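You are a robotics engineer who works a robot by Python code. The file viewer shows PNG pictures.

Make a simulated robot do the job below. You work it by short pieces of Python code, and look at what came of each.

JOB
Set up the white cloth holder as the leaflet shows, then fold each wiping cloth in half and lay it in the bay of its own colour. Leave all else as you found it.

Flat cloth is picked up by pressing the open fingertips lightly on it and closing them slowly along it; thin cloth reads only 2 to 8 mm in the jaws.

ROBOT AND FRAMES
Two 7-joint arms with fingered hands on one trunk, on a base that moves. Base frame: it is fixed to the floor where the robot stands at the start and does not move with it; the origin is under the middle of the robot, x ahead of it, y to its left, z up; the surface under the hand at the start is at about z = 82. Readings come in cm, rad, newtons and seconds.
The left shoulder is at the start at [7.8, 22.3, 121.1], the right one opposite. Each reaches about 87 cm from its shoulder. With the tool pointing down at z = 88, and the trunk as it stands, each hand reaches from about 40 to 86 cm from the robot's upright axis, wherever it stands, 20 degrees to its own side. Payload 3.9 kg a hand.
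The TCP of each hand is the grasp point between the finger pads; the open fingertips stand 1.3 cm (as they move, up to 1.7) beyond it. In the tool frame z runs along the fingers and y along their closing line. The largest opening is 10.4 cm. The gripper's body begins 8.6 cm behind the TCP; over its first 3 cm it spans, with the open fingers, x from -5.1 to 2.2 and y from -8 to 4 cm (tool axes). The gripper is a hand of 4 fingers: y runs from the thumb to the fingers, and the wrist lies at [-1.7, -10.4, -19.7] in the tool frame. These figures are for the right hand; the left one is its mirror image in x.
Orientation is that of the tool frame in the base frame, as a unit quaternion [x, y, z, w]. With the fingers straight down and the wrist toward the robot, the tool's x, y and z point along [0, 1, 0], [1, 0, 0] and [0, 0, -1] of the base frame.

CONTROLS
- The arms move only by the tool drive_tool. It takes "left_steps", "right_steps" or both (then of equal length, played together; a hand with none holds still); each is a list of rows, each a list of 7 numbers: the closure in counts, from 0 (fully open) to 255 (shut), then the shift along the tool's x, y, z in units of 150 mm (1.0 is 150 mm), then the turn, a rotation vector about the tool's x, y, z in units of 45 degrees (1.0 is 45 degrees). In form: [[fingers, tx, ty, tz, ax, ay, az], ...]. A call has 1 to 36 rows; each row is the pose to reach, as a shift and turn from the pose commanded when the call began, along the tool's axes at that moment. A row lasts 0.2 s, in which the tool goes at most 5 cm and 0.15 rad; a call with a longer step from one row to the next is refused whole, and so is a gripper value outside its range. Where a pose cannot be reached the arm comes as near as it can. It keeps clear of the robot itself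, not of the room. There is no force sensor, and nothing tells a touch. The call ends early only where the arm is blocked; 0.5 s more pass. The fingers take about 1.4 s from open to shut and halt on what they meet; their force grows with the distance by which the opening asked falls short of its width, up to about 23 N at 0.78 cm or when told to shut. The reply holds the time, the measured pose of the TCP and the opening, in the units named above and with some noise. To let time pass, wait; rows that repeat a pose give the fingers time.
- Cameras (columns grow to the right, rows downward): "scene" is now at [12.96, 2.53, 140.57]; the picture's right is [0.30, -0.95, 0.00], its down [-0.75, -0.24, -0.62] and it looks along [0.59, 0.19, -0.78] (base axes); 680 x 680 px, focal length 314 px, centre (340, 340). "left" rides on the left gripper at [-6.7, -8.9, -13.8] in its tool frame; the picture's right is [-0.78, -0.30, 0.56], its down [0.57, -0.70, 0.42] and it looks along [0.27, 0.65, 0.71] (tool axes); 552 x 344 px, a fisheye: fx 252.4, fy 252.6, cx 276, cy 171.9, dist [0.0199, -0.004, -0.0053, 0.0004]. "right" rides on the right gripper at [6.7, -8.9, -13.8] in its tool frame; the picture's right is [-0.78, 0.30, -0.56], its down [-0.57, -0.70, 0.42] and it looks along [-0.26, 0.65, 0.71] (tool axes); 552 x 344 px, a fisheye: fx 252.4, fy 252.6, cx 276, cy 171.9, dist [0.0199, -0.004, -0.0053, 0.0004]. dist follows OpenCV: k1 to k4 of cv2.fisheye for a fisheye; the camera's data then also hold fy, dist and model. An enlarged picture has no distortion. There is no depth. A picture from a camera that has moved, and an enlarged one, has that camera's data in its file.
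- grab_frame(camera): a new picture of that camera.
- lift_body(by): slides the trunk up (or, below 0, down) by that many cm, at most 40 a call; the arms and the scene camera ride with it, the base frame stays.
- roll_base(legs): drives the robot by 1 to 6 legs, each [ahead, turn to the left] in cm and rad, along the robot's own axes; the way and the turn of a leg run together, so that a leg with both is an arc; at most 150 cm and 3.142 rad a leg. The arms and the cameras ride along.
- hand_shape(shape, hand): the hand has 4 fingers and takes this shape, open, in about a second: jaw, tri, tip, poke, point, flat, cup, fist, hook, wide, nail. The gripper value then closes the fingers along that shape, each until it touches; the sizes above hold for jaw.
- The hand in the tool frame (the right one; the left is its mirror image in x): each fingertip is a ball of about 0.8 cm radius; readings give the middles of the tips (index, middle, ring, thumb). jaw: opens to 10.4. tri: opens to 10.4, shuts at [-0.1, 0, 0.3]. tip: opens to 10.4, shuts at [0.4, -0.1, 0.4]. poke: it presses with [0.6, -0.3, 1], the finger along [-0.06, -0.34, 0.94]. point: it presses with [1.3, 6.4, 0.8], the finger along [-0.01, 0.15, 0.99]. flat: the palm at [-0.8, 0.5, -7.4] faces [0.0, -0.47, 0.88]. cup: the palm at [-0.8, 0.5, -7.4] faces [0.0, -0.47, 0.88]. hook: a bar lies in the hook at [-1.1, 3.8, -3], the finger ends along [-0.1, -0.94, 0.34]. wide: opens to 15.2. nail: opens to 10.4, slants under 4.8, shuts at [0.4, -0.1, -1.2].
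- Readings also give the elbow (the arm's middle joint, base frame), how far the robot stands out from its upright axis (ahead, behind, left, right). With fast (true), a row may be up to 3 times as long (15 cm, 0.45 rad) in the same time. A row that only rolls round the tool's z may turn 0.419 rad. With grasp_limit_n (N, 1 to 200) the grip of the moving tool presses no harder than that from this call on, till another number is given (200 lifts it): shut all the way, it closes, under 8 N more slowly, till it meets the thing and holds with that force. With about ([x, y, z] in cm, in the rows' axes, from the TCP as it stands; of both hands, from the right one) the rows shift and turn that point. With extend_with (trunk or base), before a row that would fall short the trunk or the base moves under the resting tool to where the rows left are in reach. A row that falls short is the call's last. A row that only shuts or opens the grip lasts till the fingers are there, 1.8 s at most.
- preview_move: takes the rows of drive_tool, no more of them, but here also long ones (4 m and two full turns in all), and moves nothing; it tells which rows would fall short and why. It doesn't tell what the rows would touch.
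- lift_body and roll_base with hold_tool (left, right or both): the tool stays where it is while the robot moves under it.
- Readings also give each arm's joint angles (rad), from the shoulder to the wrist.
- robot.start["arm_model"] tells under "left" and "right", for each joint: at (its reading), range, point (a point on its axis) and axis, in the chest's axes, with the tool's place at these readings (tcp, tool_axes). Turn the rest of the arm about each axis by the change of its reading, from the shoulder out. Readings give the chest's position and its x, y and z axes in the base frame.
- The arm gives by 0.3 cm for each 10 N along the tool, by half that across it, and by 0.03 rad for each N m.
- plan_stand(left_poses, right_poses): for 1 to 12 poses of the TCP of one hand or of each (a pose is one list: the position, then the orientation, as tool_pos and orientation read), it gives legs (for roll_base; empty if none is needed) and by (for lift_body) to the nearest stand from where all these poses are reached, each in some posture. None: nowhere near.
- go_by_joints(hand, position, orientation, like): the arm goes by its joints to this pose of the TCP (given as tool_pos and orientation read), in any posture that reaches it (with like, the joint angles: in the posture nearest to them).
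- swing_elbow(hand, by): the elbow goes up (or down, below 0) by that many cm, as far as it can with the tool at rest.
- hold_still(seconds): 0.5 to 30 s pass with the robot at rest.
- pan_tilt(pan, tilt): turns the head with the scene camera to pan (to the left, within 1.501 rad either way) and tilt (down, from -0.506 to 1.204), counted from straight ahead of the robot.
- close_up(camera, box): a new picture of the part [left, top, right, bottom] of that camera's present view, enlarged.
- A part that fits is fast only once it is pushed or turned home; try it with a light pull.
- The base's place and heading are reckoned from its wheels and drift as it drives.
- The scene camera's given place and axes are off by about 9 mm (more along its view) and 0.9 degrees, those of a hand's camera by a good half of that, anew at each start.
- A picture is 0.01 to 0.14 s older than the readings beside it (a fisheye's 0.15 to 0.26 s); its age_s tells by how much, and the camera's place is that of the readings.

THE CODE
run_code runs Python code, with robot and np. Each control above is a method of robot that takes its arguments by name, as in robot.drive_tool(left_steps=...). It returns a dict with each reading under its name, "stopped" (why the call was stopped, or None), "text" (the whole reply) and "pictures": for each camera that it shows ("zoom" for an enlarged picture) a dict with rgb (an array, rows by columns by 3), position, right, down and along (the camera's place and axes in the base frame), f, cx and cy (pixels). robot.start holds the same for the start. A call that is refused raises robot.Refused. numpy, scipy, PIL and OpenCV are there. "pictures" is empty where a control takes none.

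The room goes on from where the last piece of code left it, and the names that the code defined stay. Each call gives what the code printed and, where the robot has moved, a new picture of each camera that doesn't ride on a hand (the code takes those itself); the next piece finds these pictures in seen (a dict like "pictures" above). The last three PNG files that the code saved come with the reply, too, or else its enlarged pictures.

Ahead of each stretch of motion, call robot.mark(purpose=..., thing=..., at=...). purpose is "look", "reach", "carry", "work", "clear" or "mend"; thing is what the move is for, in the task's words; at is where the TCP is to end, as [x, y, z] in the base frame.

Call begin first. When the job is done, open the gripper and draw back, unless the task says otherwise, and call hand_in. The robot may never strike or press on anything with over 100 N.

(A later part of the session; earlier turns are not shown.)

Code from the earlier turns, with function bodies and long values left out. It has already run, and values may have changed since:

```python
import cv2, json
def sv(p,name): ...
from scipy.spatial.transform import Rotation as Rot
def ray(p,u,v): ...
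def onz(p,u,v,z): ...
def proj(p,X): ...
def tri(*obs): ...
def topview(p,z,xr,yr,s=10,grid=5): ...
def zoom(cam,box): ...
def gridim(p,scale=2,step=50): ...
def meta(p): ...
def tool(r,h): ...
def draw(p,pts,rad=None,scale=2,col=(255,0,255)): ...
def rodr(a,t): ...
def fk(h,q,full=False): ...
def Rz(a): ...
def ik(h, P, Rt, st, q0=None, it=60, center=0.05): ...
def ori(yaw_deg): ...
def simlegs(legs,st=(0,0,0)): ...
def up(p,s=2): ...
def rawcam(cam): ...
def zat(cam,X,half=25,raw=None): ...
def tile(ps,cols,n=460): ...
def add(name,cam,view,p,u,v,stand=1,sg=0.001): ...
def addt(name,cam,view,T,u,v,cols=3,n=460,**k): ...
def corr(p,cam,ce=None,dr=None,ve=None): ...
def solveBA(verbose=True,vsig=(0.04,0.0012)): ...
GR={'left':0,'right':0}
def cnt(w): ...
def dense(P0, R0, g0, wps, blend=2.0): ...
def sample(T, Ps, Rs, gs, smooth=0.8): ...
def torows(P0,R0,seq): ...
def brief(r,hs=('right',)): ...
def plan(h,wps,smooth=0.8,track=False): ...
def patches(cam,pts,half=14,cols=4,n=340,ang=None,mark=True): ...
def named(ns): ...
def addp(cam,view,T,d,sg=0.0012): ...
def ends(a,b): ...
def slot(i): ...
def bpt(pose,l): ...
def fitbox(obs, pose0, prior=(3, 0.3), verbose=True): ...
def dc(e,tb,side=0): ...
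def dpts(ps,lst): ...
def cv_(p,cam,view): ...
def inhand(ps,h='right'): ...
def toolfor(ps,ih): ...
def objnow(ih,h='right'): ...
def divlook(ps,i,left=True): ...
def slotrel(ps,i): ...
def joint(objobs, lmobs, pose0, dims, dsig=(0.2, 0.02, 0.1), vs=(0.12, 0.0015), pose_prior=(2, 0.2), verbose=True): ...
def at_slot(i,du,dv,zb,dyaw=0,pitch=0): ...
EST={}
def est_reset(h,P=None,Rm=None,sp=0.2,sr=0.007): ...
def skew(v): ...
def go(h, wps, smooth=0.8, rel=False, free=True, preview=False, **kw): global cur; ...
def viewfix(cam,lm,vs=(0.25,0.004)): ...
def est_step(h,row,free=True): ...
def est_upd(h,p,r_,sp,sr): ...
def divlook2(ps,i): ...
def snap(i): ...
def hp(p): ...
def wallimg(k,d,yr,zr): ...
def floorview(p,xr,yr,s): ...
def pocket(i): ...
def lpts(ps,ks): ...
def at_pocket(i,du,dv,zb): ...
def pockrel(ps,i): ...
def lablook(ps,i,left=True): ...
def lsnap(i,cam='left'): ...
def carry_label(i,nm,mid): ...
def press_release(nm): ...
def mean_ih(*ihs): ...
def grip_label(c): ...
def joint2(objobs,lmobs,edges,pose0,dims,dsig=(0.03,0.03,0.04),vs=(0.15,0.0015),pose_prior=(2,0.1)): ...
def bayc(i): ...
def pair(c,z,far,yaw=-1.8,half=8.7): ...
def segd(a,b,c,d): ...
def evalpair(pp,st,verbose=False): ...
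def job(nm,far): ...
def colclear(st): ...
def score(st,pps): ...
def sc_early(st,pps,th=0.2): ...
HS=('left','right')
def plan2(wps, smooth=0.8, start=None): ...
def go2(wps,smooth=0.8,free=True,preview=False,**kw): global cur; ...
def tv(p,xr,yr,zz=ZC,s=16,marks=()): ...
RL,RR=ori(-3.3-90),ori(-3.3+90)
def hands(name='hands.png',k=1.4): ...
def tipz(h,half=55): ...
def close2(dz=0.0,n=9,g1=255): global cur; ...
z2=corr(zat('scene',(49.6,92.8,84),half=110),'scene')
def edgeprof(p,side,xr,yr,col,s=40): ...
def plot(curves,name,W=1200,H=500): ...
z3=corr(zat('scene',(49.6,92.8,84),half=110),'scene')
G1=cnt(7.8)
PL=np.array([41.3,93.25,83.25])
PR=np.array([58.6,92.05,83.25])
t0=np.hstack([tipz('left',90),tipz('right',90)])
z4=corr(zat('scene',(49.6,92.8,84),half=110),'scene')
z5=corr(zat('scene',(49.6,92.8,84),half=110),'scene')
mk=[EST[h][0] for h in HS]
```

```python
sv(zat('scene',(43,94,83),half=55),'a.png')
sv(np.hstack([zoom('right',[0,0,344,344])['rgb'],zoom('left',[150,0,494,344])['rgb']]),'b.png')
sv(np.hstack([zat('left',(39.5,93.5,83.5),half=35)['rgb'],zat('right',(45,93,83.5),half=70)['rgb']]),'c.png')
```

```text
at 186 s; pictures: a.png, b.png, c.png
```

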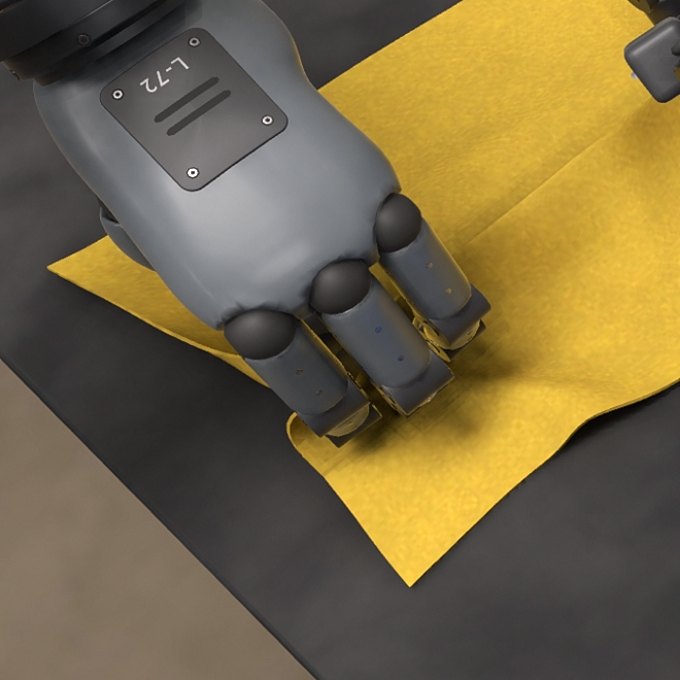

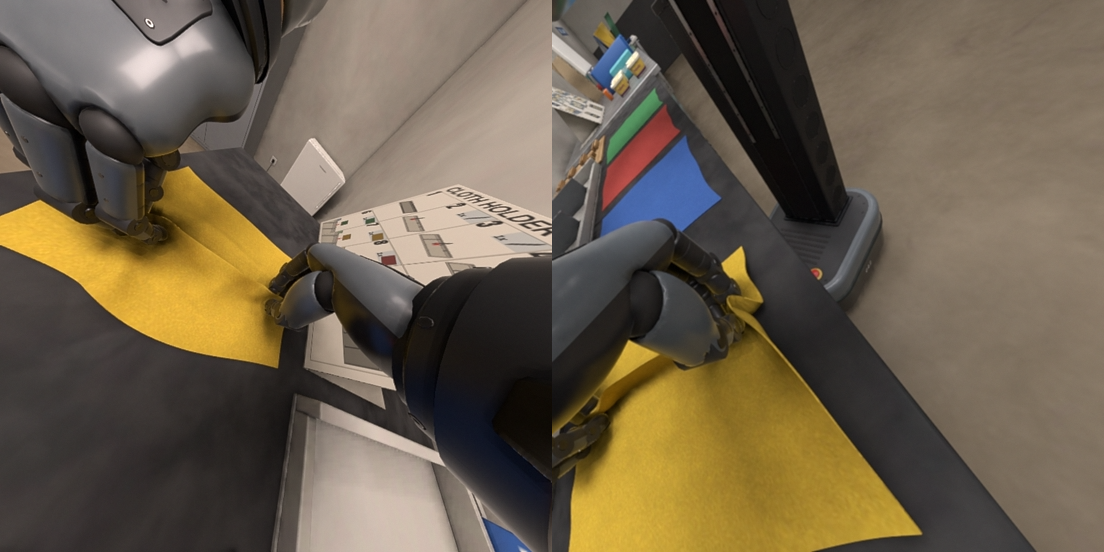

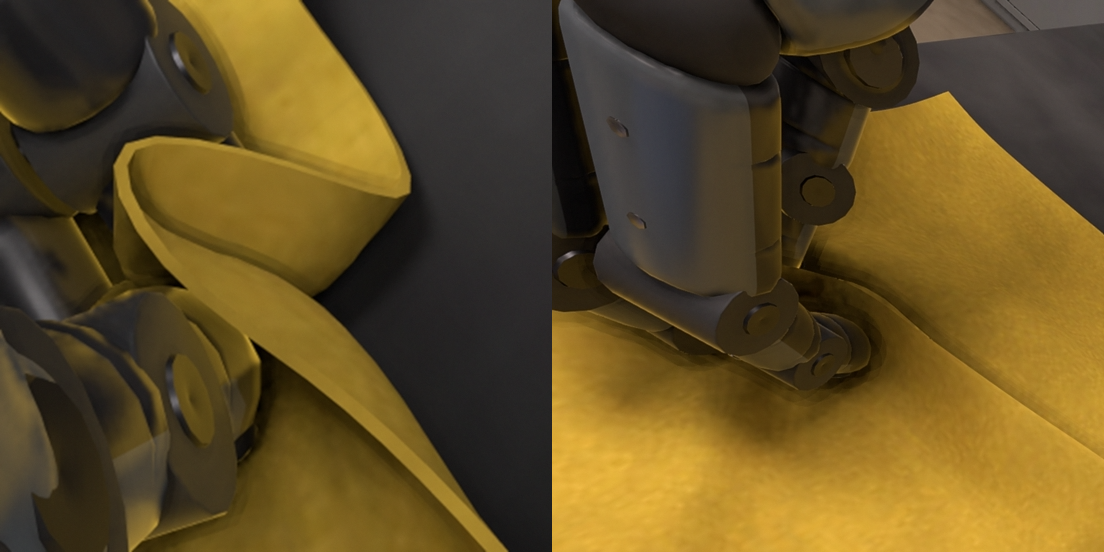

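```python
def quant(rows,g0):
    # no grip steps under 0.35 cm (they would go by way of a wider opening)
    g=[r[0] for r in rows]; out=[]; last=g0
    for i,x in enumerate(g):
        j=i
        while j+1<len(g) and g[j+1]!=g[j]: j+=1
        goal=g[j]
        if abs(x-goal)<9: x=goal
        if abs(x-last)>=9 or (x==goal and j==i): last=x
        out.append(last)
    out[-1]=g[-1]
    return [[float(o)]+r[1:] for o,r in zip(out,rows)]
_plan2=plan2
def plan2(wps,smooth=0.8,start=None):
    rows,seq=_plan2(wps,smooth,start); return {h:quant(rows[h],GR[h]) for h in HS},seq
robot.mark(purpose='mend',thing='yellow cloth',at=[58.6,92.0,85.0])
G2=round(cnt(5.9))
close2(n=9,g1=G2)
z6=corr(zat('scene',(49.6,92.8,84),half=110),'scene')
go2([({'left':(PL+[0,0,1.6],RL),'right':(PR+[0,0,1.6],RR)},None,0.9)],smooth=0.4)
z7=corr(zat('scene',(49.6,92.8,84),half=110),'scene')
sv(np.hstack([tipz('left',90),tipz('right',90)]),'tips.png')
mk=[EST[h][0] for h in HS]
sv(np.hstack([tv(z6,(32,67),(76,110),marks=mk),tv(z7,(32,67),(76,110),marks=mk),tv(corr(rawcam('right'),'right'),(32,67),(76,110),marks=mk)]),'top.png')
```

```text
t 191.6 stopped None chest [24.93, 41.49, 121.09]
left [41.38 93.32 83.37] rpy [  0.     0.   -93.32] w 5.94 elbow [11.61, 88.97, 108.02] q [0.126, 1.11, -0.236, 1.773, 1.735, -1.73, -1.785]
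   tips [[-1.05, 3.77, 0.44], [1.17, 3.73, 0.41], [3.32, 3.71, 0.11], [-0.01, -3.87, 0.18]]
right [58.64 92.   83.33] rpy [ 0.01 -0.23 86.79] w 6.04 elbow [60.59, 46.82, 109.31] q [1.162, -0.024, -1.361, 1.063, 0.853, -0.771, 0.478]
   tips [[1.05, 3.62, 0.41], [-1.14, 3.71, 0.39], [-3.28, 3.49, 0.01], [0.0, -4.14, 0.22]]
["left joints allow a turn about the tool's z of: [1.571, -3.491]", "right joints allow a turn about the tool's z of: [0.698, -0.524]"]
    left meas-cmd [0.08 0.07 0.12] [ 0.   -0.   -0.02]
    right meas-cmd [ 0.04 -0.05  0.08] [ 0.23 -0.01  0.09]
t 193.4 stopped None chest [24.89, 41.63, 121.02]
left [41.2  93.21 84.87] rpy [  0.     0.   -93.32] w 5.81 elbow [11.56, 88.92, 108.34] q [0.124, 1.129, -0.208, 1.799, 1.761, -1.745, -1.763]
   tips [[-0.99, 3.75, 0.38], [1.06, 3.62, 0.41], [3.32, 3.71, 0.11], [-0.01, -3.87, 0.18]]
right [58.62 92.14 84.63] rpy [ 0.12 -0.11 86.79] w 5.81 elbow [61.27, 46.71, 109.58] q [1.18, -0.01, -1.34, 1.094, 0.866, -0.803, 0.478]
   tips [[1.01, 3.71, 0.42], [-1.14, 3.71, 0.39], [-3.34, 3.74, 0.02], [0.02, -3.83, 0.31]]
["left joints allow a turn about the tool's z of: [1.571, -3.665]", "right joints allow a turn about the tool's z of: [0.873, -0.524]"]
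    left meas-cmd [-0.1  -0.04  0.02] [ 0.    0.   -0.02]
    right meas-cmd [ 0.02  0.09 -0.22] [0.12 0.11 0.09]
at 193 s; pictures: scene, tips.png, top.png
```

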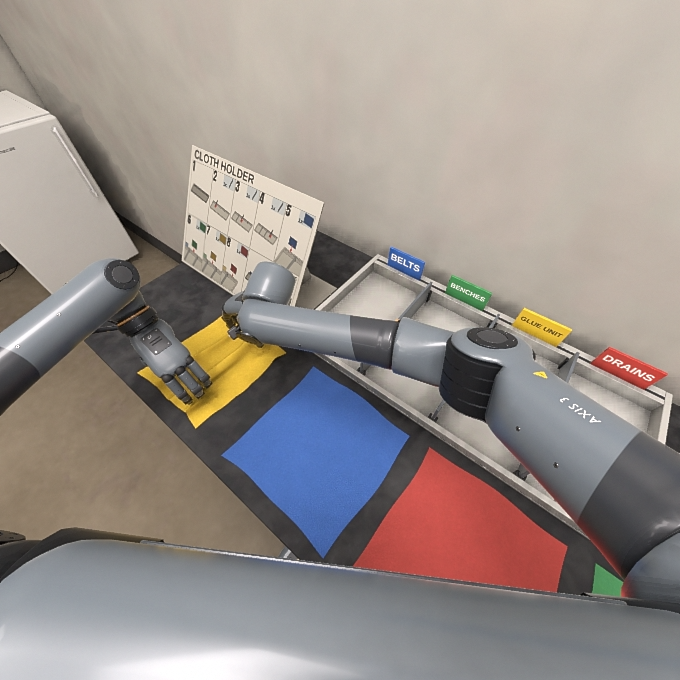

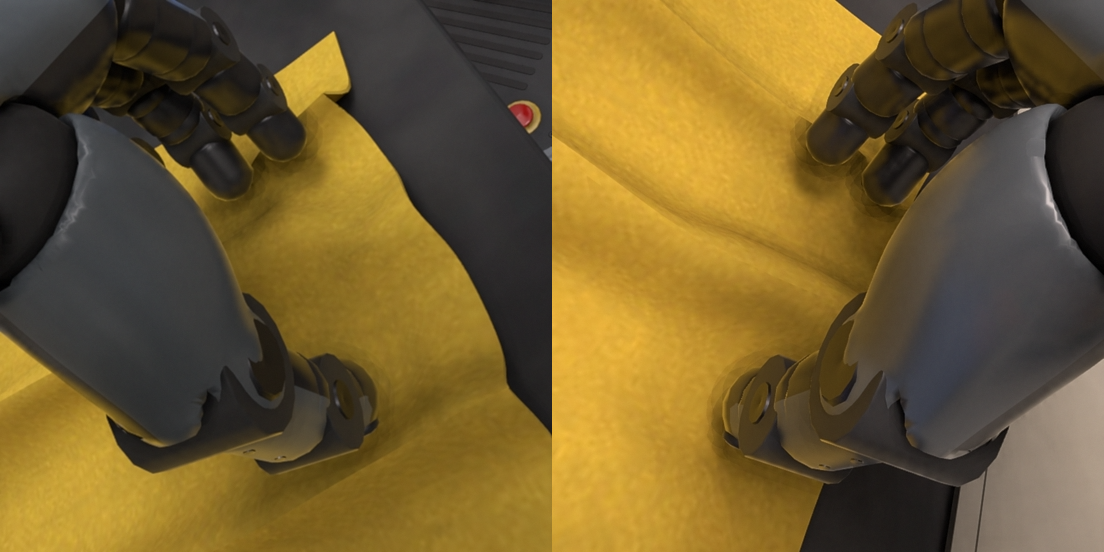

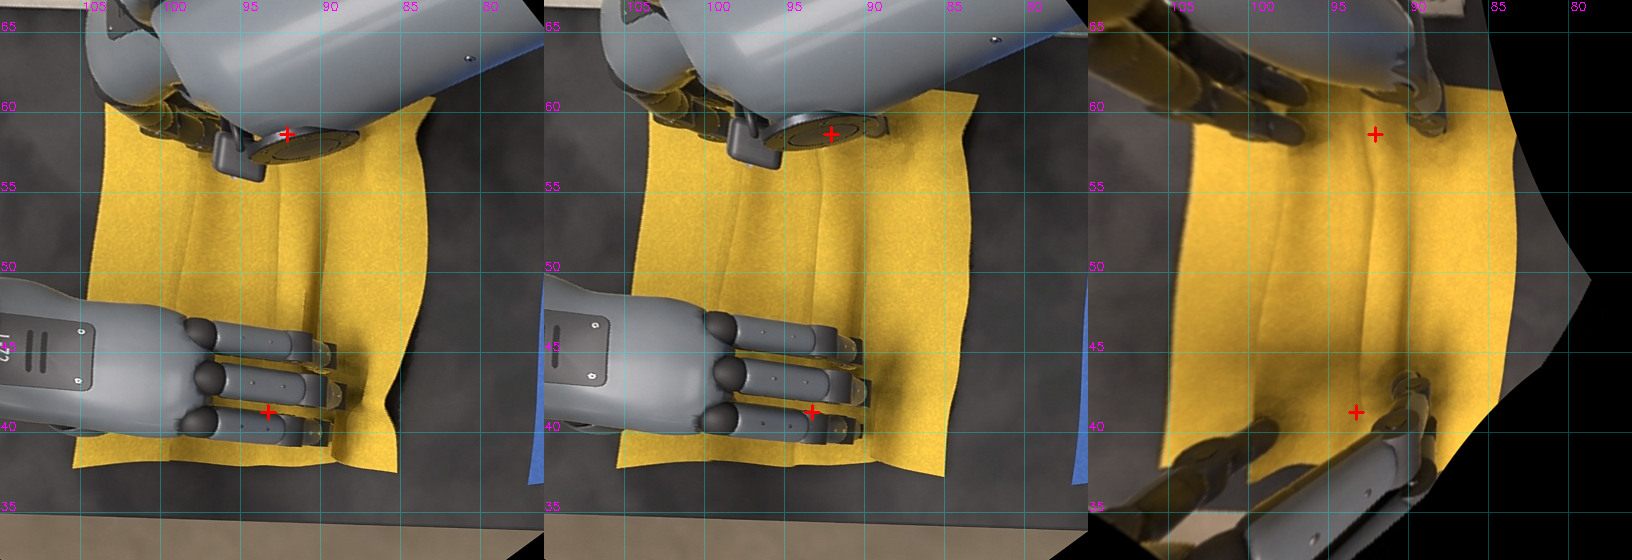

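```python
def W2(l,r,RLs=None,RRs=None): return {'left':(np.array(l,float),RLs),'right':(np.array(r,float),RRs)}
robot.mark(purpose='mend',thing='yellow cloth',at=[57.6,80.9,83.25])
G3=round(cnt(1.0))
aL=np.array([41.0,87.3,83.25]); aR=np.array([57.6,86.2,83.25]); Z=np.array([0,0,1.])
go2([(W2([41.2,92.5,86.3],[58.4,91.3,86.3]),None,2.0),(W2(aL+2.6*Z,aR+2.6*Z),G3,2.0),(W2(aL+0.6*Z,aR+0.6*Z),None,1.2),(W2(aL,aR),None,0.4),(W2(aL,aR),None,1,0.6),
     (W2(aL+[0,-4.6,0],aR+[0,-5.3,0]),None,0.7)],smooth=0.5,free=False)
z8=corr(zat('scene',(49.6,92.8,84),half=110),'scene')
mk=[EST[h][0] for h in HS]
sv(np.hstack([tv(z8,(32,67),(74,108),marks=mk),tv(corr(rawcam('right'),'right'),(32,67),(74,108),marks=mk),tv(corr(rawcam('left'),'left'),(32,67),(74,108),marks=mk)]),'top.png')
hands()
```

```text
t 197.5 stopped None chest [24.84, 41.61, 121.0]
left [41.02 82.65 83.29] rpy [  0.     0.   -93.32] w 1.15 elbow [8.66, 87.45, 106.89] q [-0.03, 1.103, -0.243, 2.124, 1.681, -1.597, -1.553]
   tips [[-0.75, 1.4, 0.48], [1.06, 1.31, 0.46], [3.14, 1.36, 0.07], [0.04, -1.39, 0.24]]
right [57.49 80.96 83.3 ] rpy [ 0.12 -0.23 86.91] w 1.15 elbow [66.58, 36.75, 106.61] q [0.99, 0.36, -1.396, 1.667, 0.623, -0.892, 0.684]
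   tips [[0.83, 1.24, 0.29], [-1.11, 1.26, 0.38], [-3.18, 1.36, 0.14], [-0.03, -1.21, 0.29]]
["left joints allow a turn about the tool's z of: [2.269, -3.316]", "right joints allow a turn about the tool's z of: [1.571, -1.571]"]
    left meas-cmd [ 0.02 -0.05  0.04] [ 0.   -0.01 -0.02]
    right meas-cmd [-0.11  0.06  0.05] [0.24 0.11 0.2 ]
at 198 s; pictures: scene, top.png, hands.png
```

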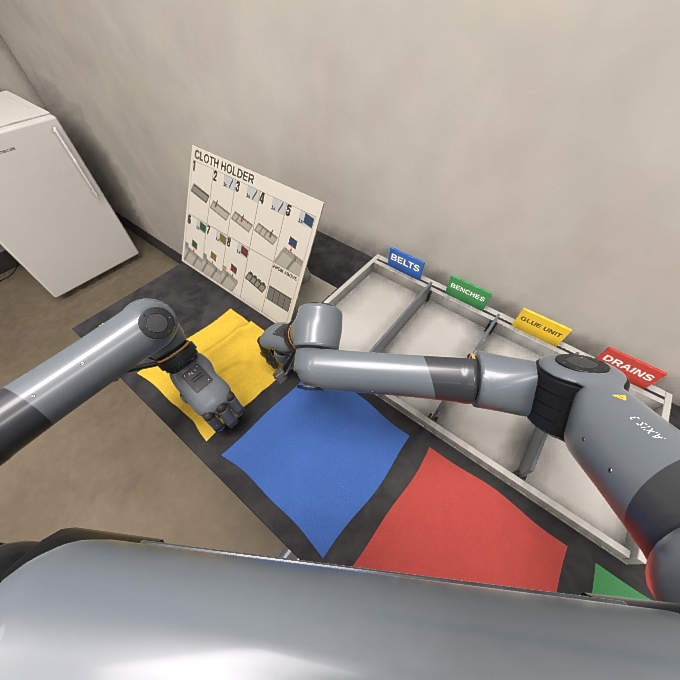

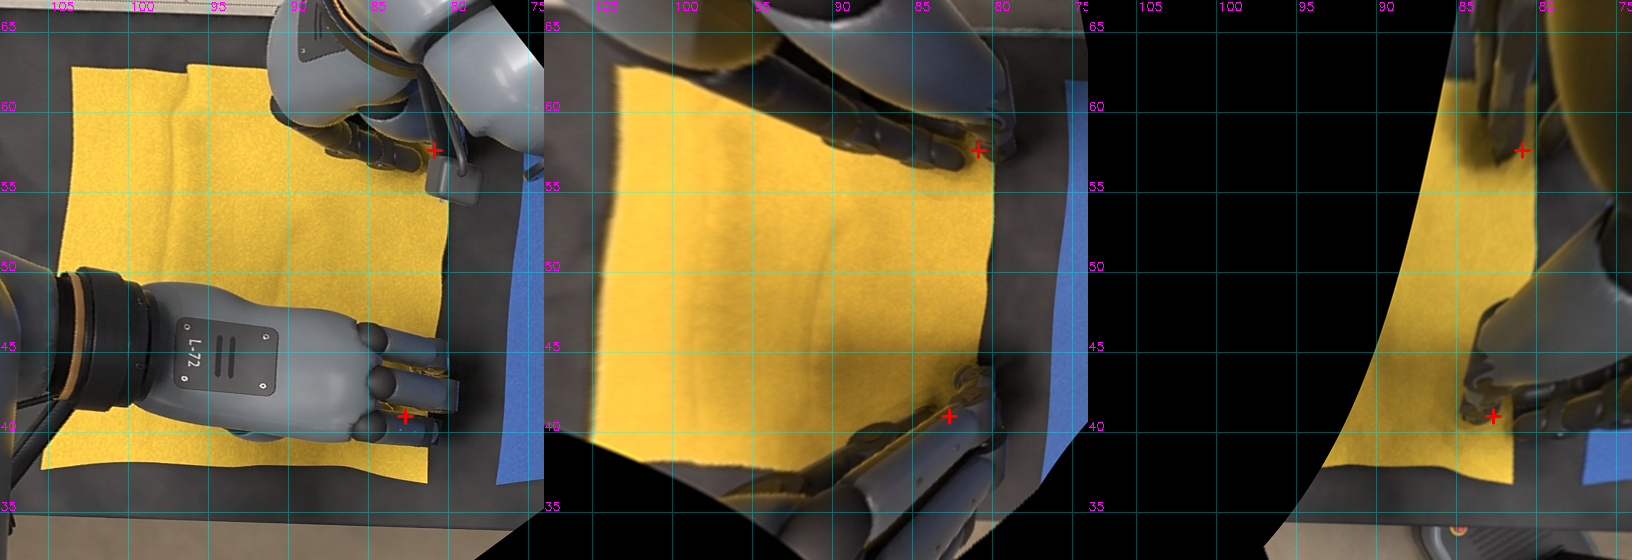

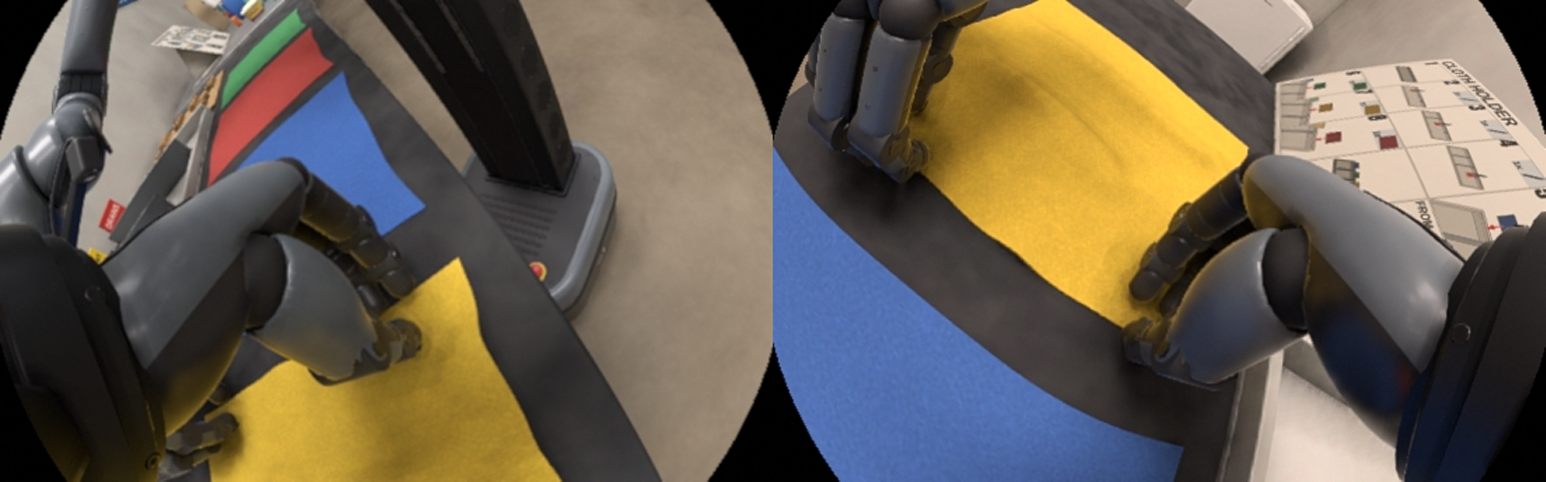

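```python
sv(np.hstack([zat('scene',(61.5,97,82),half=22)['rgb'],zat('scene',(37.5,88,82),half=30)['rgb']]),'a.png')
im=zat('scene',(55,95,82),half=60)['rgb'].astype(float); g=cv2.GaussianBlur(im[...,0],(0,0),1.5)
sv(np.hstack([im.astype(np.uint8),np.repeat(np.clip((g-200)*4+128,0,255)[...,None],3,2).astype(np.uint8)]),'b.png')
sv(np.hstack([zat('right',(58,97,82),half=45)['rgb'],zat('right',(45,95,82),half=60)['rgb']]),'c.png')
```

```text
at 198 s; pictures: a.png, b.png, c.png
```

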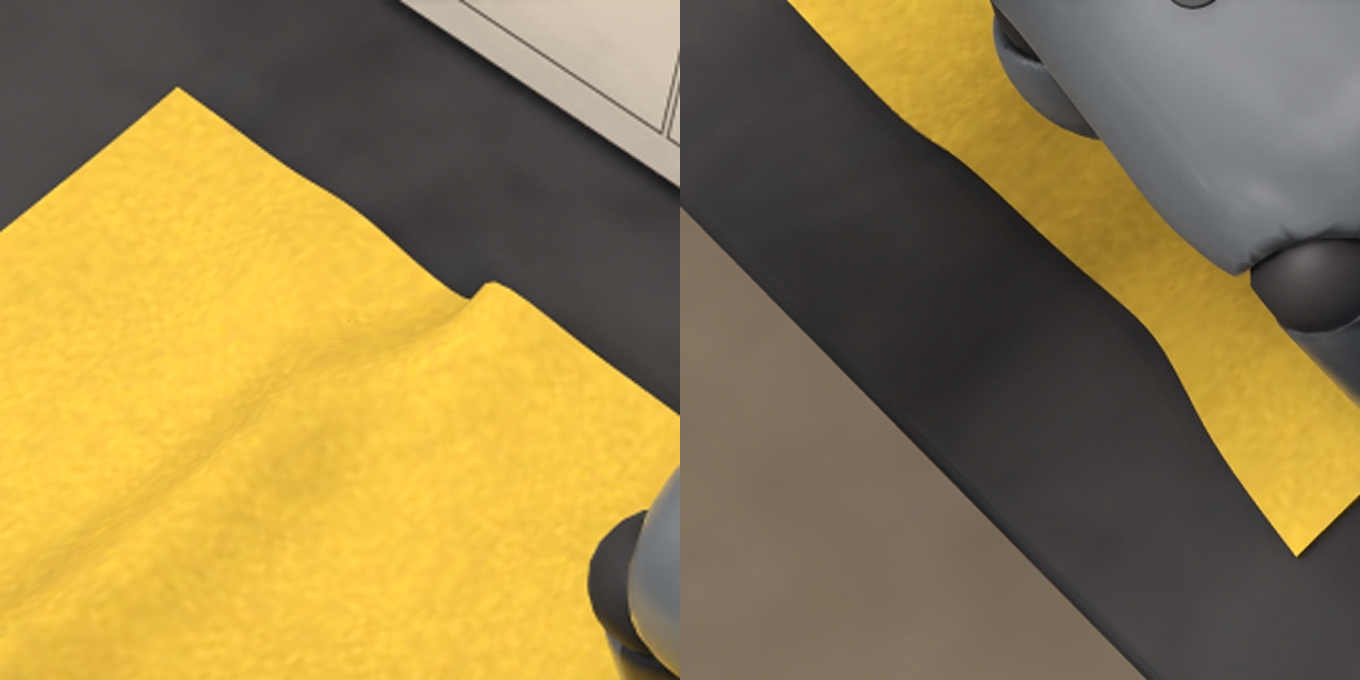

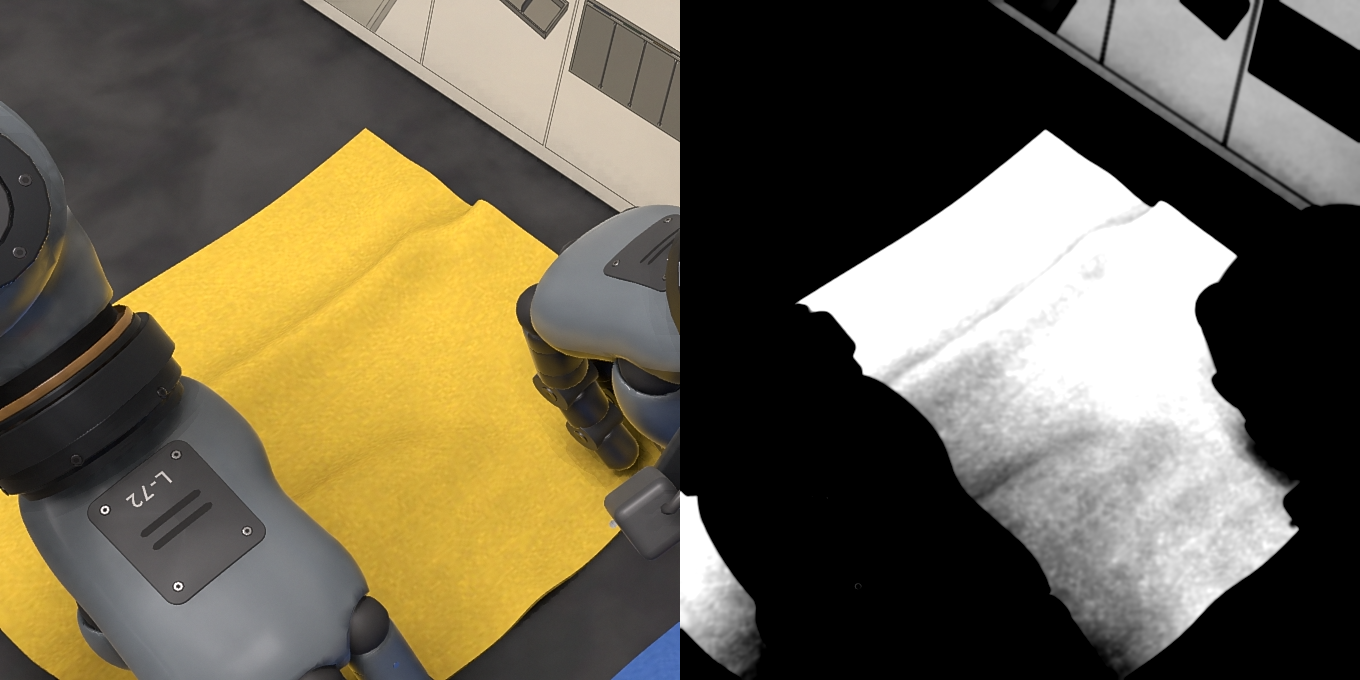

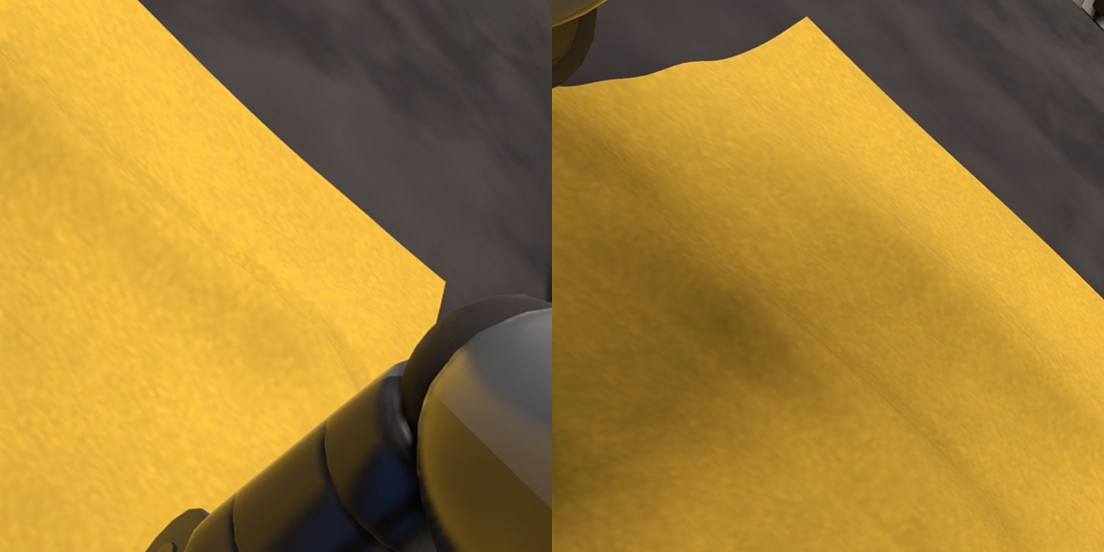

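```python
bL=np.array([41.0,82.7,83.12]); bR=np.array([57.6,80.9,83.12])
go2([(W2(bL,bR),None,0.3),(W2(bL+[0,-1.2,0],bR+[0,-1.7,0]),None,0.5)],smooth=0.4,free=False)
z9=corr(zat('scene',(49.6,92.8,84),half=110),'scene')
def hand_ori(h,yaw,tilt=0.0):  # tilt>0 lowers the thumb
    return ori(yaw+(90 if h=='right' else -90))@Rot.from_euler('x',-tilt,degrees=True).as_matrix()
RL,RR=hand_ori('left',-3.3,0.9),hand_ori('right',-3.3,0.9)
print('thumb z-finger z',(RL@np.array([0,-3.8,0])-RL@np.array([0,3.8,0]))[2])
robot.mark(purpose='reach',thing='yellow cloth',at=[58.6,91.8,83.2])
go2([(W2(bL+[0,-1.0,1.6],bR+[0,-1.5,1.6]),None,1.2),(W2([41.3,87,86],[58.2,85,86]),round(cnt(3.5)),3),(W2([41.4,93.1,84.9],[58.6,91.7,84.9],RL,RR),G2,2.5)],smooth=0.6)
z10=corr(zat('scene',(49.6,92.8,84),half=110),'scene')
mk=[EST[h][0] for h in HS]
sv(np.hstack([tv(z9,(32,67),(74,108)),tv(z10,(32,67),(74,108),marks=mk),tv(corr(rawcam('right'),'right'),(32,67),(74,108),marks=mk)]),'top.png')
```

```text
t 199.3 stopped None chest [24.88, 41.37, 120.91]
left [41.11 81.43 83.28] rpy [ -0.01   0.23 -93.44] w 0.73 elbow [8.73, 87.35, 107.08] q [-0.035, 1.096, -0.257, 2.152, 1.663, -1.583, -1.527]
   tips [[-0.75, 1.03, 0.49], [1.13, 1.12, 0.38], [3.05, 0.56, 0.04], [-0.13, -1.12, 0.38]]
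right [57.59 79.23 83.28] rpy [ 0.13 -0.57 86.79] w 1.06 elbow [67.04, 34.64, 106.4] q [0.962, 0.41, -1.396, 1.733, 0.595, -0.901, 0.696]
   tips [[0.79, 0.98, 0.33], [-1.17, 1.43, 0.44], [-3.18, 1.36, 0.14], [-0.03, -1.21, 0.29]]
["left joints allow a turn about the tool's z of: [2.269, -1.745]", "right joints allow a turn about the tool's z of: [1.571, -1.745]"]
    left meas-cmd [ 0.11 -0.07  0.16] [ 0.23 -0.01 -0.13]
    right meas-cmd [-0.01  0.03  0.16] [0.58 0.1  0.09]
thumb z-finger z -0.11937561156983713
t 201.6 stopped None chest [25.17, 41.64, 121.03]
left [41.53 93.15 84.93] rpy [  0.03  -0.92 -93.44] w 5.7 elbow [11.99, 89.31, 108.24] q [0.131, 1.119, -0.206, 1.787, 1.77, -1.759, -1.765]
   tips [[-1.02, 3.68, 0.42], [1.16, 3.68, 0.42], [3.28, 3.73, 0.12], [0.07, -3.84, 0.28]]
right [58.54 91.59 84.77] rpy [-0.2  -0.92 86.68] w 5.76 elbow [61.34, 46.13, 109.43] q [1.166, 0.012, -1.346, 1.136, 0.826, -0.801, 0.511]
   tips [[0.98, 3.69, 0.41], [-1.09, 3.65, 0.39], [-3.38, 3.66, 0.12], [0.02, -3.88, 0.34]]
["left joints allow a turn about the tool's z of: [1.745, -3.491]", "right joints allow a turn about the tool's z of: [0.873, -0.698]"]
    left meas-cmd [0.13 0.05 0.03] [-0.02 -0.03 -0.14]
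    right meas-cmd [-0.06 -0.11 -0.13] [ 0.01 -0.2  -0.02]
at 202 s; pictures: scene, top.png
```

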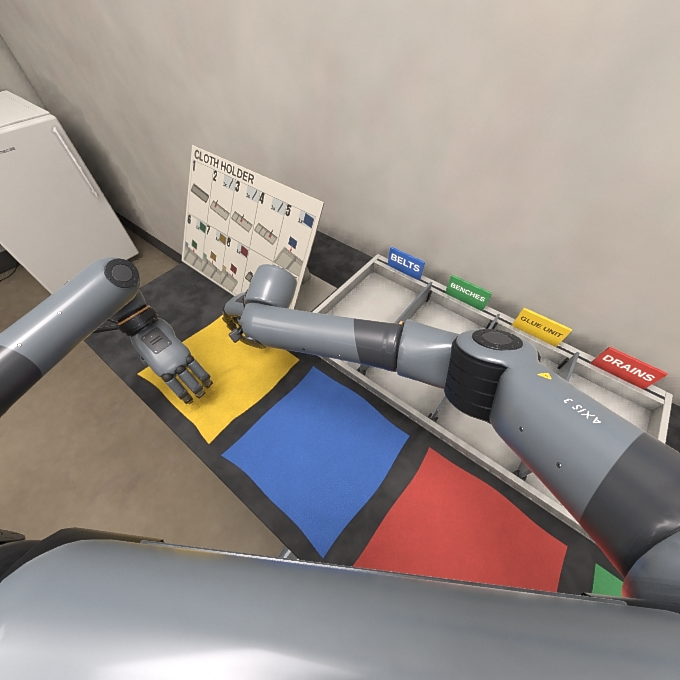

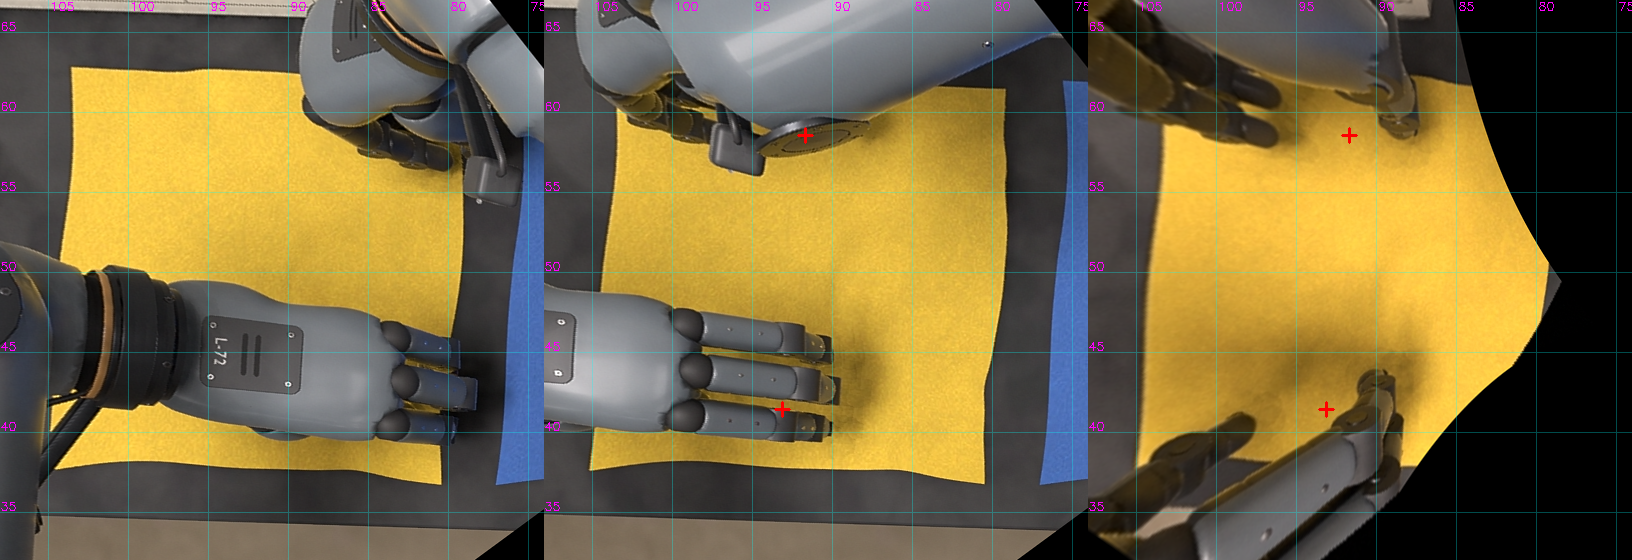

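```python
PL=np.array([41.4,92.8,83.2]); PR=np.array([58.6,91.5,83.2])
go2([(W2(PL+0.5*Z,PR+0.5*Z),None,0.8),(W2(PL,PR),None,0.35)],smooth=0.5,free=False)
robot.mark(purpose='work',thing='yellow cloth',at=list(map(float,PR)))
close2(n=7,g1=G2+63)
z11=corr(zat('scene',(49.6,92.8,84),half=110),'scene')
mk=[EST[h][0] for h in HS]
sv(np.hstack([tv(z10,(32,67),(74,108)),tv(z11,(32,67),(74,108),marks=mk),tv(corr(rawcam('right'),'right'),(32,67),(74,108),marks=mk)]),'top.png')
sv(np.hstack([tipz('left',80),tipz('right',80)]),'tips.png')
```

```text
t 202.8 stopped None chest [24.96, 41.29, 120.98]
left [41.56 92.68 83.32] rpy [  0.02  -0.8  -93.44] w 5.8 elbow [11.74, 88.97, 107.64] q [0.124, 1.098, -0.232, 1.777, 1.737, -1.735, -1.777]
   tips [[-1.02, 3.68, 0.42], [1.16, 3.68, 0.42], [3.28, 3.73, 0.12], [0.07, -3.84, 0.28]]
right [58.66 91.59 83.33] rpy [-0.32 -0.93 86.68] w 5.79 elbow [61.46, 46.02, 108.57] q [1.143, 0.002, -1.361, 1.11, 0.812, -0.773, 0.504]
   tips [[0.98, 3.69, 0.41], [-1.09, 3.65, 0.39], [-3.38, 3.66, 0.12], [-0.04, -3.83, 0.29]]
["left joints allow a turn about the tool's z of: [1.745, -3.491]", "right joints allow a turn about the tool's z of: [0.873, -0.698]"]
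    left meas-cmd [ 0.16 -0.12  0.12] [ 0.1  -0.02 -0.1 ]
    right meas-cmd [0.06 0.09 0.13] [ 0.01 -0.3  -0.03]
t 205.8 stopped None chest [24.89, 41.51, 120.91]
left [41.57 92.66 83.31] rpy [  0.03  -0.92 -93.32] w 2.66 elbow [11.74, 88.97, 107.64] q [0.124, 1.098, -0.232, 1.777, 1.738, -1.737, -1.777]
   tips [[-0.88, 1.98, 0.41], [1.09, 2.24, 0.41], [3.12, 1.73, 0.09], [-0.11, -1.83, 0.18]]
right [58.61 91.65 83.38] rpy [-0.2  -0.92 86.68] w 3.32 elbow [61.46, 46.02, 108.57] q [1.145, 0.0, -1.36, 1.107, 0.813, -0.773, 0.503]
   tips [[0.85, 2.43, 0.35], [-1.08, 2.42, 0.37], [-3.11, 2.42, 0.02], [0.04, -2.35, 0.28]]
["left joints allow a turn about the tool's z of: [1.745, -3.491]", "right joints allow a turn about the tool's z of: [0.873, -0.698]"]
    left meas-cmd [ 0.17 -0.14  0.11] [-0.01 -0.02  0.01]
    right meas-cmd [0.01 0.15 0.18] [ 0.02 -0.18 -0.03]
at 206 s; pictures: scene, top.png, tips.png
```

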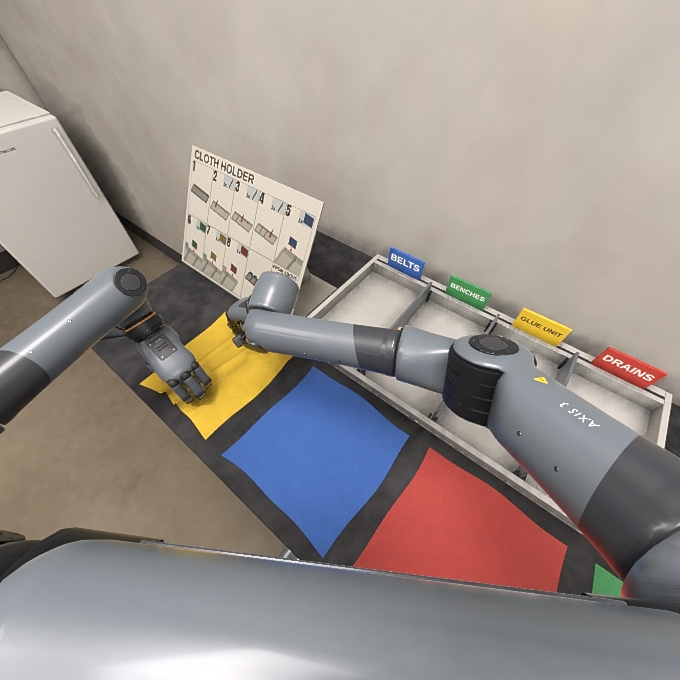

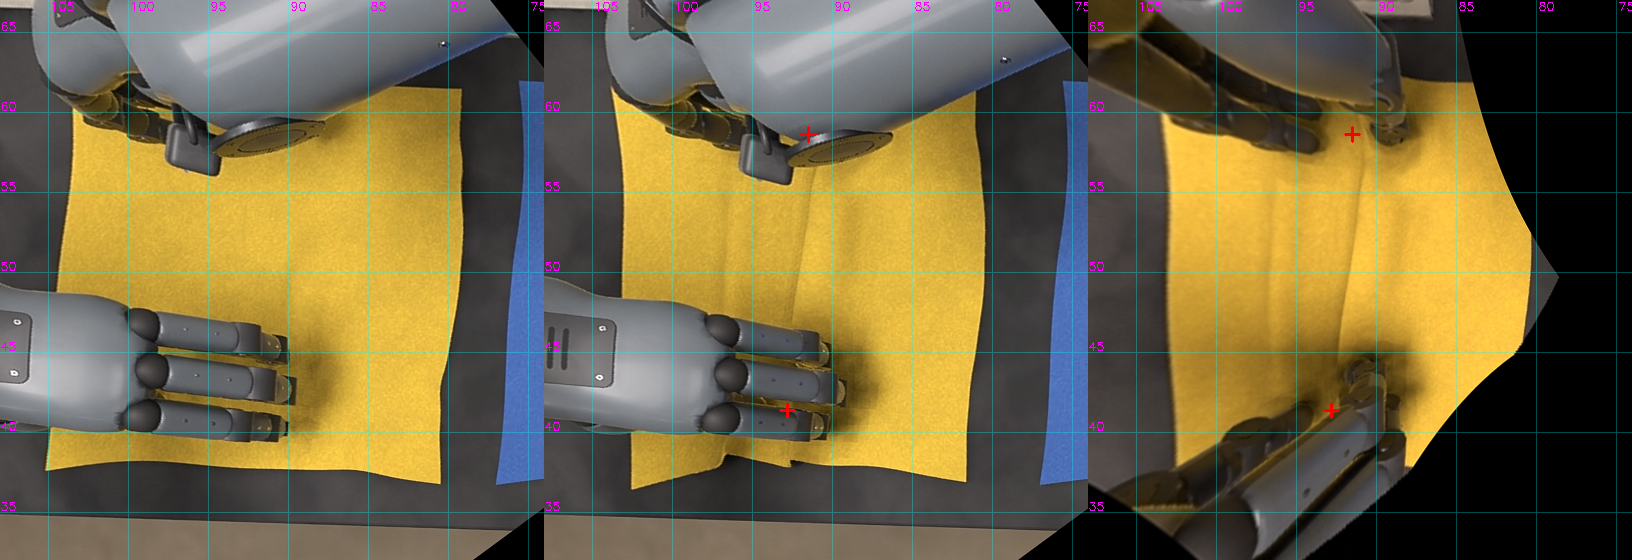

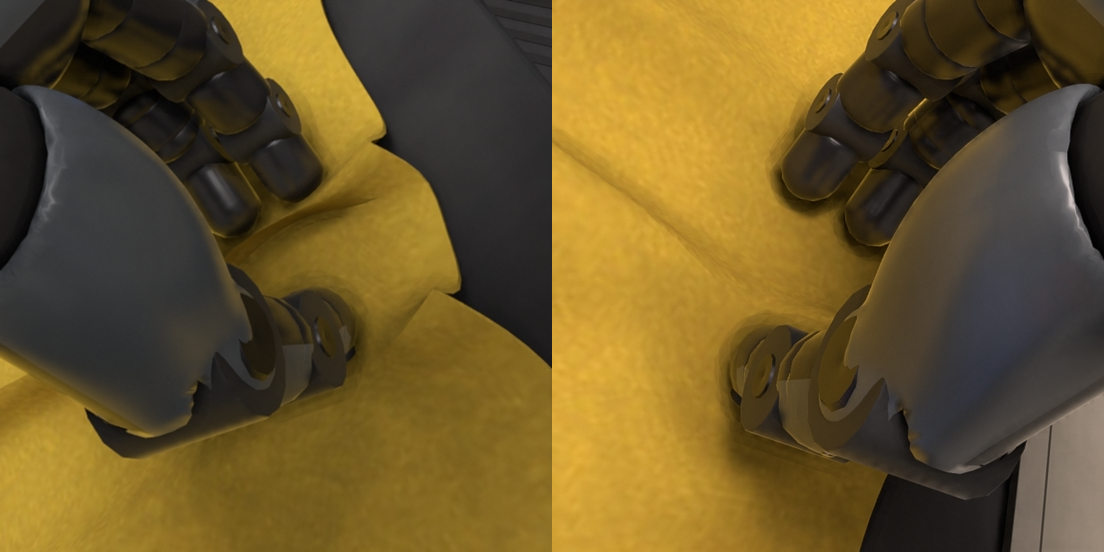

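```python
RL,RR=hand_ori('left',-3.3,0.5),hand_ori('right',-3.3,-0.1)
PL[2]=PR[2]=83.17
go2([(W2(PL,PR,RL,RR),None,0.5)],smooth=0.2,free=False)
close2(n=8,g1=255)
z12=corr(zat('scene',(49.6,92.8,84),half=110),'scene')
mk=[EST[h][0] for h in HS]
sv(np.hstack([tv(z11,(32,67),(74,108)),tv(z12,(32,67),(74,108),marks=mk),tv(corr(rawcam('right'),'right'),(32,67),(74,108),marks=mk)]),'top.png')
sv(np.hstack([tipz('left',80),tipz('right',80)]),'tips.png')
```

```text
t 206.6 stopped None chest [24.89, 41.49, 120.9]
left [41.57 92.65 83.34] rpy [  0.03  -0.92 -93.32] w 2.49 elbow [11.74, 88.97, 107.64] q [0.126, 1.098, -0.232, 1.777, 1.74, -1.737, -1.777]
   tips [[-0.85, 1.9, 0.37], [1.1, 2.07, 0.32], [3.11, 1.44, -0.04], [-0.06, -1.98, 0.18]]
right [58.73 91.54 83.27] rpy [-0.12  0.23 86.79] w 3.49 elbow [60.77, 46.58, 108.9] q [1.155, -0.01, -1.356, 1.089, 0.843, -0.789, 0.483]
   tips [[0.85, 2.43, 0.35], [-1.1, 2.47, 0.42], [-3.11, 2.42, 0.02], [-0.06, -2.87, 0.23]]
["left joints allow a turn about the tool's z of: [1.571, -3.491]", "right joints allow a turn about the tool's z of: [0.873, -0.524]"]
    left meas-cmd [ 0.17 -0.15  0.17] [-0.42 -0.   -0.02]
    right meas-cmd [0.13 0.04 0.1 ] [-0.13 -0.11  0.09]
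t 209.8 stopped None chest [25.04, 41.44, 121.0]
left [41.48 92.56 83.46] rpy [  0.03  -0.92 -93.32] w 0.59 elbow [11.74, 88.97, 107.64] q [0.126, 1.098, -0.232, 1.777, 1.74, -1.737, -1.777]
   tips [[-0.75, 1.0, 0.3], [1.15, 0.89, 0.21], [2.89, 0.57, 0.04], [0.02, -0.16, -0.03]]
right [58.71 91.4  83.28] rpy [-0.12  0.23 86.68] w 0.68 elbow [61.01, 46.4, 109.12] q [1.154, -0.009, -1.358, 1.089, 0.841, -0.787, 0.483]
   tips [[0.85, 1.09, 0.25], [-1.09, 1.03, 0.3], [-2.88, 0.78, -0.04], [0.11, -0.23, 0.01]]
["left joints allow a turn about the tool's z of: [1.571, -3.491]", "right joints allow a turn about the tool's z of: [0.873, -0.524]"]
    left meas-cmd [ 0.08 -0.24  0.29] [-0.42 -0.   -0.02]
    right meas-cmd [ 0.11 -0.1   0.11] [-0.13 -0.11 -0.02]
at 210 s; pictures: scene, top.png, tips.png
```

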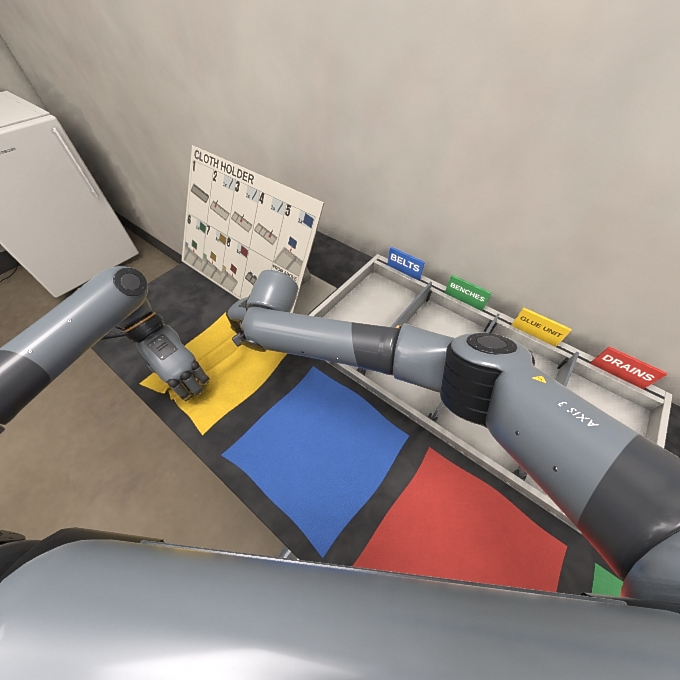

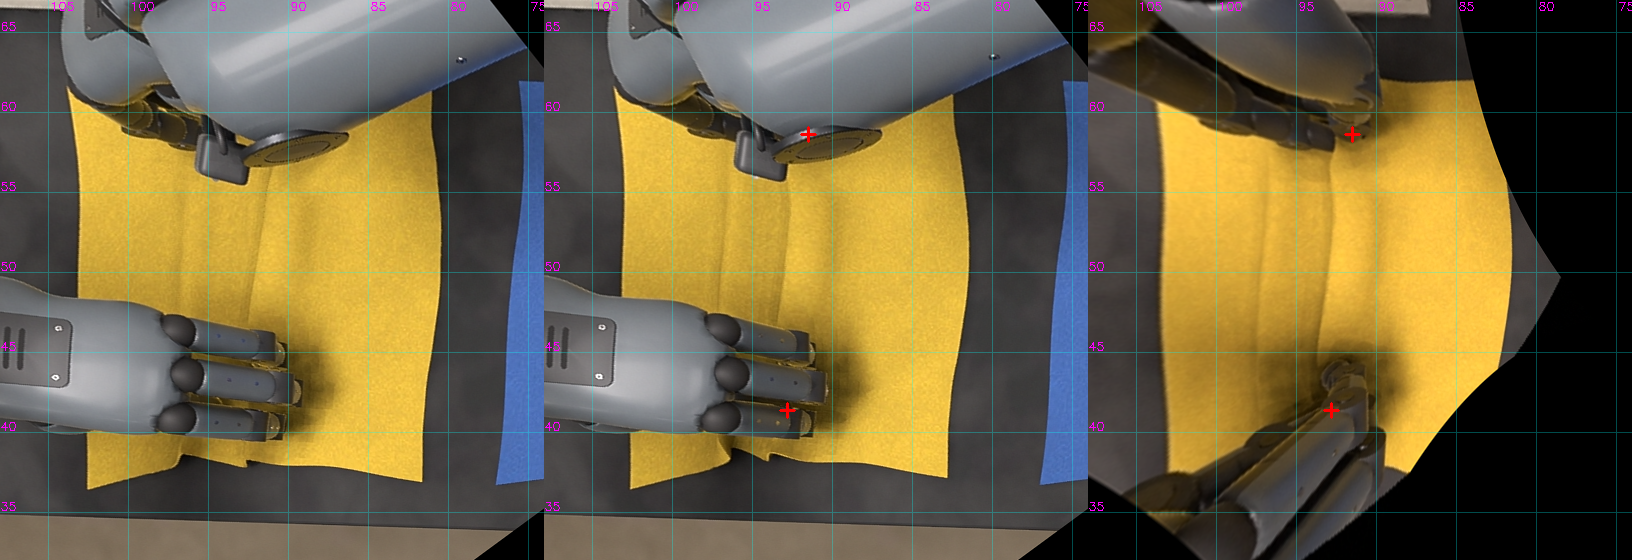

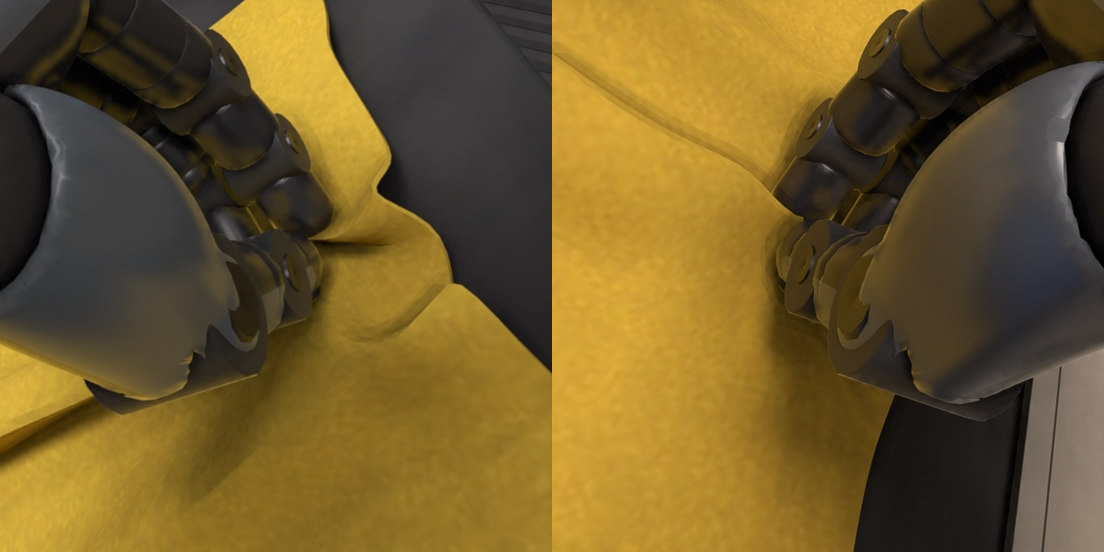

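```python
robot.mark(purpose='work',thing='yellow cloth',at=[58.6,89,101])
RL,RR=hand_ori('left',-3.3),hand_ori('right',-3.3)
go2([(W2(PL+3*Z,PR+3*Z),None,1.0),(W2(PL+[0,0,12],PR+[0,0,12],RL,RR),None,2.0),(W2(PL+[0.5,-2.5,17.8],PR+[0.5,-2.5,17.8]),None,2.2)],smooth=0.8)
hands()
sv(zat('scene',(50,90,94),half=110),'z.png')
```

```text
t 213.0 stopped None chest [25.01, 41.57, 121.12]
left [ 42.02  90.25 101.  ] rpy [  0.23   0.12 -93.32] w 0.07 elbow [10.09, 91.41, 117.73] q [0.195, 1.433, -0.026, 2.002, 2.18, -1.782, -1.522]
   tips [[-0.71, 0.77, 0.39], [1.09, 0.73, 0.31], [2.99, 0.3, 0.05], [0.14, -0.13, 0.01]]
right [ 59.15  88.94 100.96] rpy [-0.12  0.23 86.68] w 0.5 elbow [66.53, 44.15, 116.14] q [1.342, 0.225, -1.159, 1.497, 0.998, -1.11, 0.552]
   tips [[0.82, 1.0, 0.31], [-1.11, 0.94, 0.36], [-2.97, 0.51, 0.05], [0.11, -0.23, 0.01]]
["left joints allow a turn about the tool's z of: [1.745, -1.571]", "right joints allow a turn about the tool's z of: [1.396, -1.222]"]
    left meas-cmd [ 0.12 -0.05  0.03] [ 0.11 -0.23 -0.02]
    right meas-cmd [ 0.05 -0.06 -0.01] [-0.23 -0.11 -0.02]
at 214 s; pictures: scene, hands.png, z.png
```

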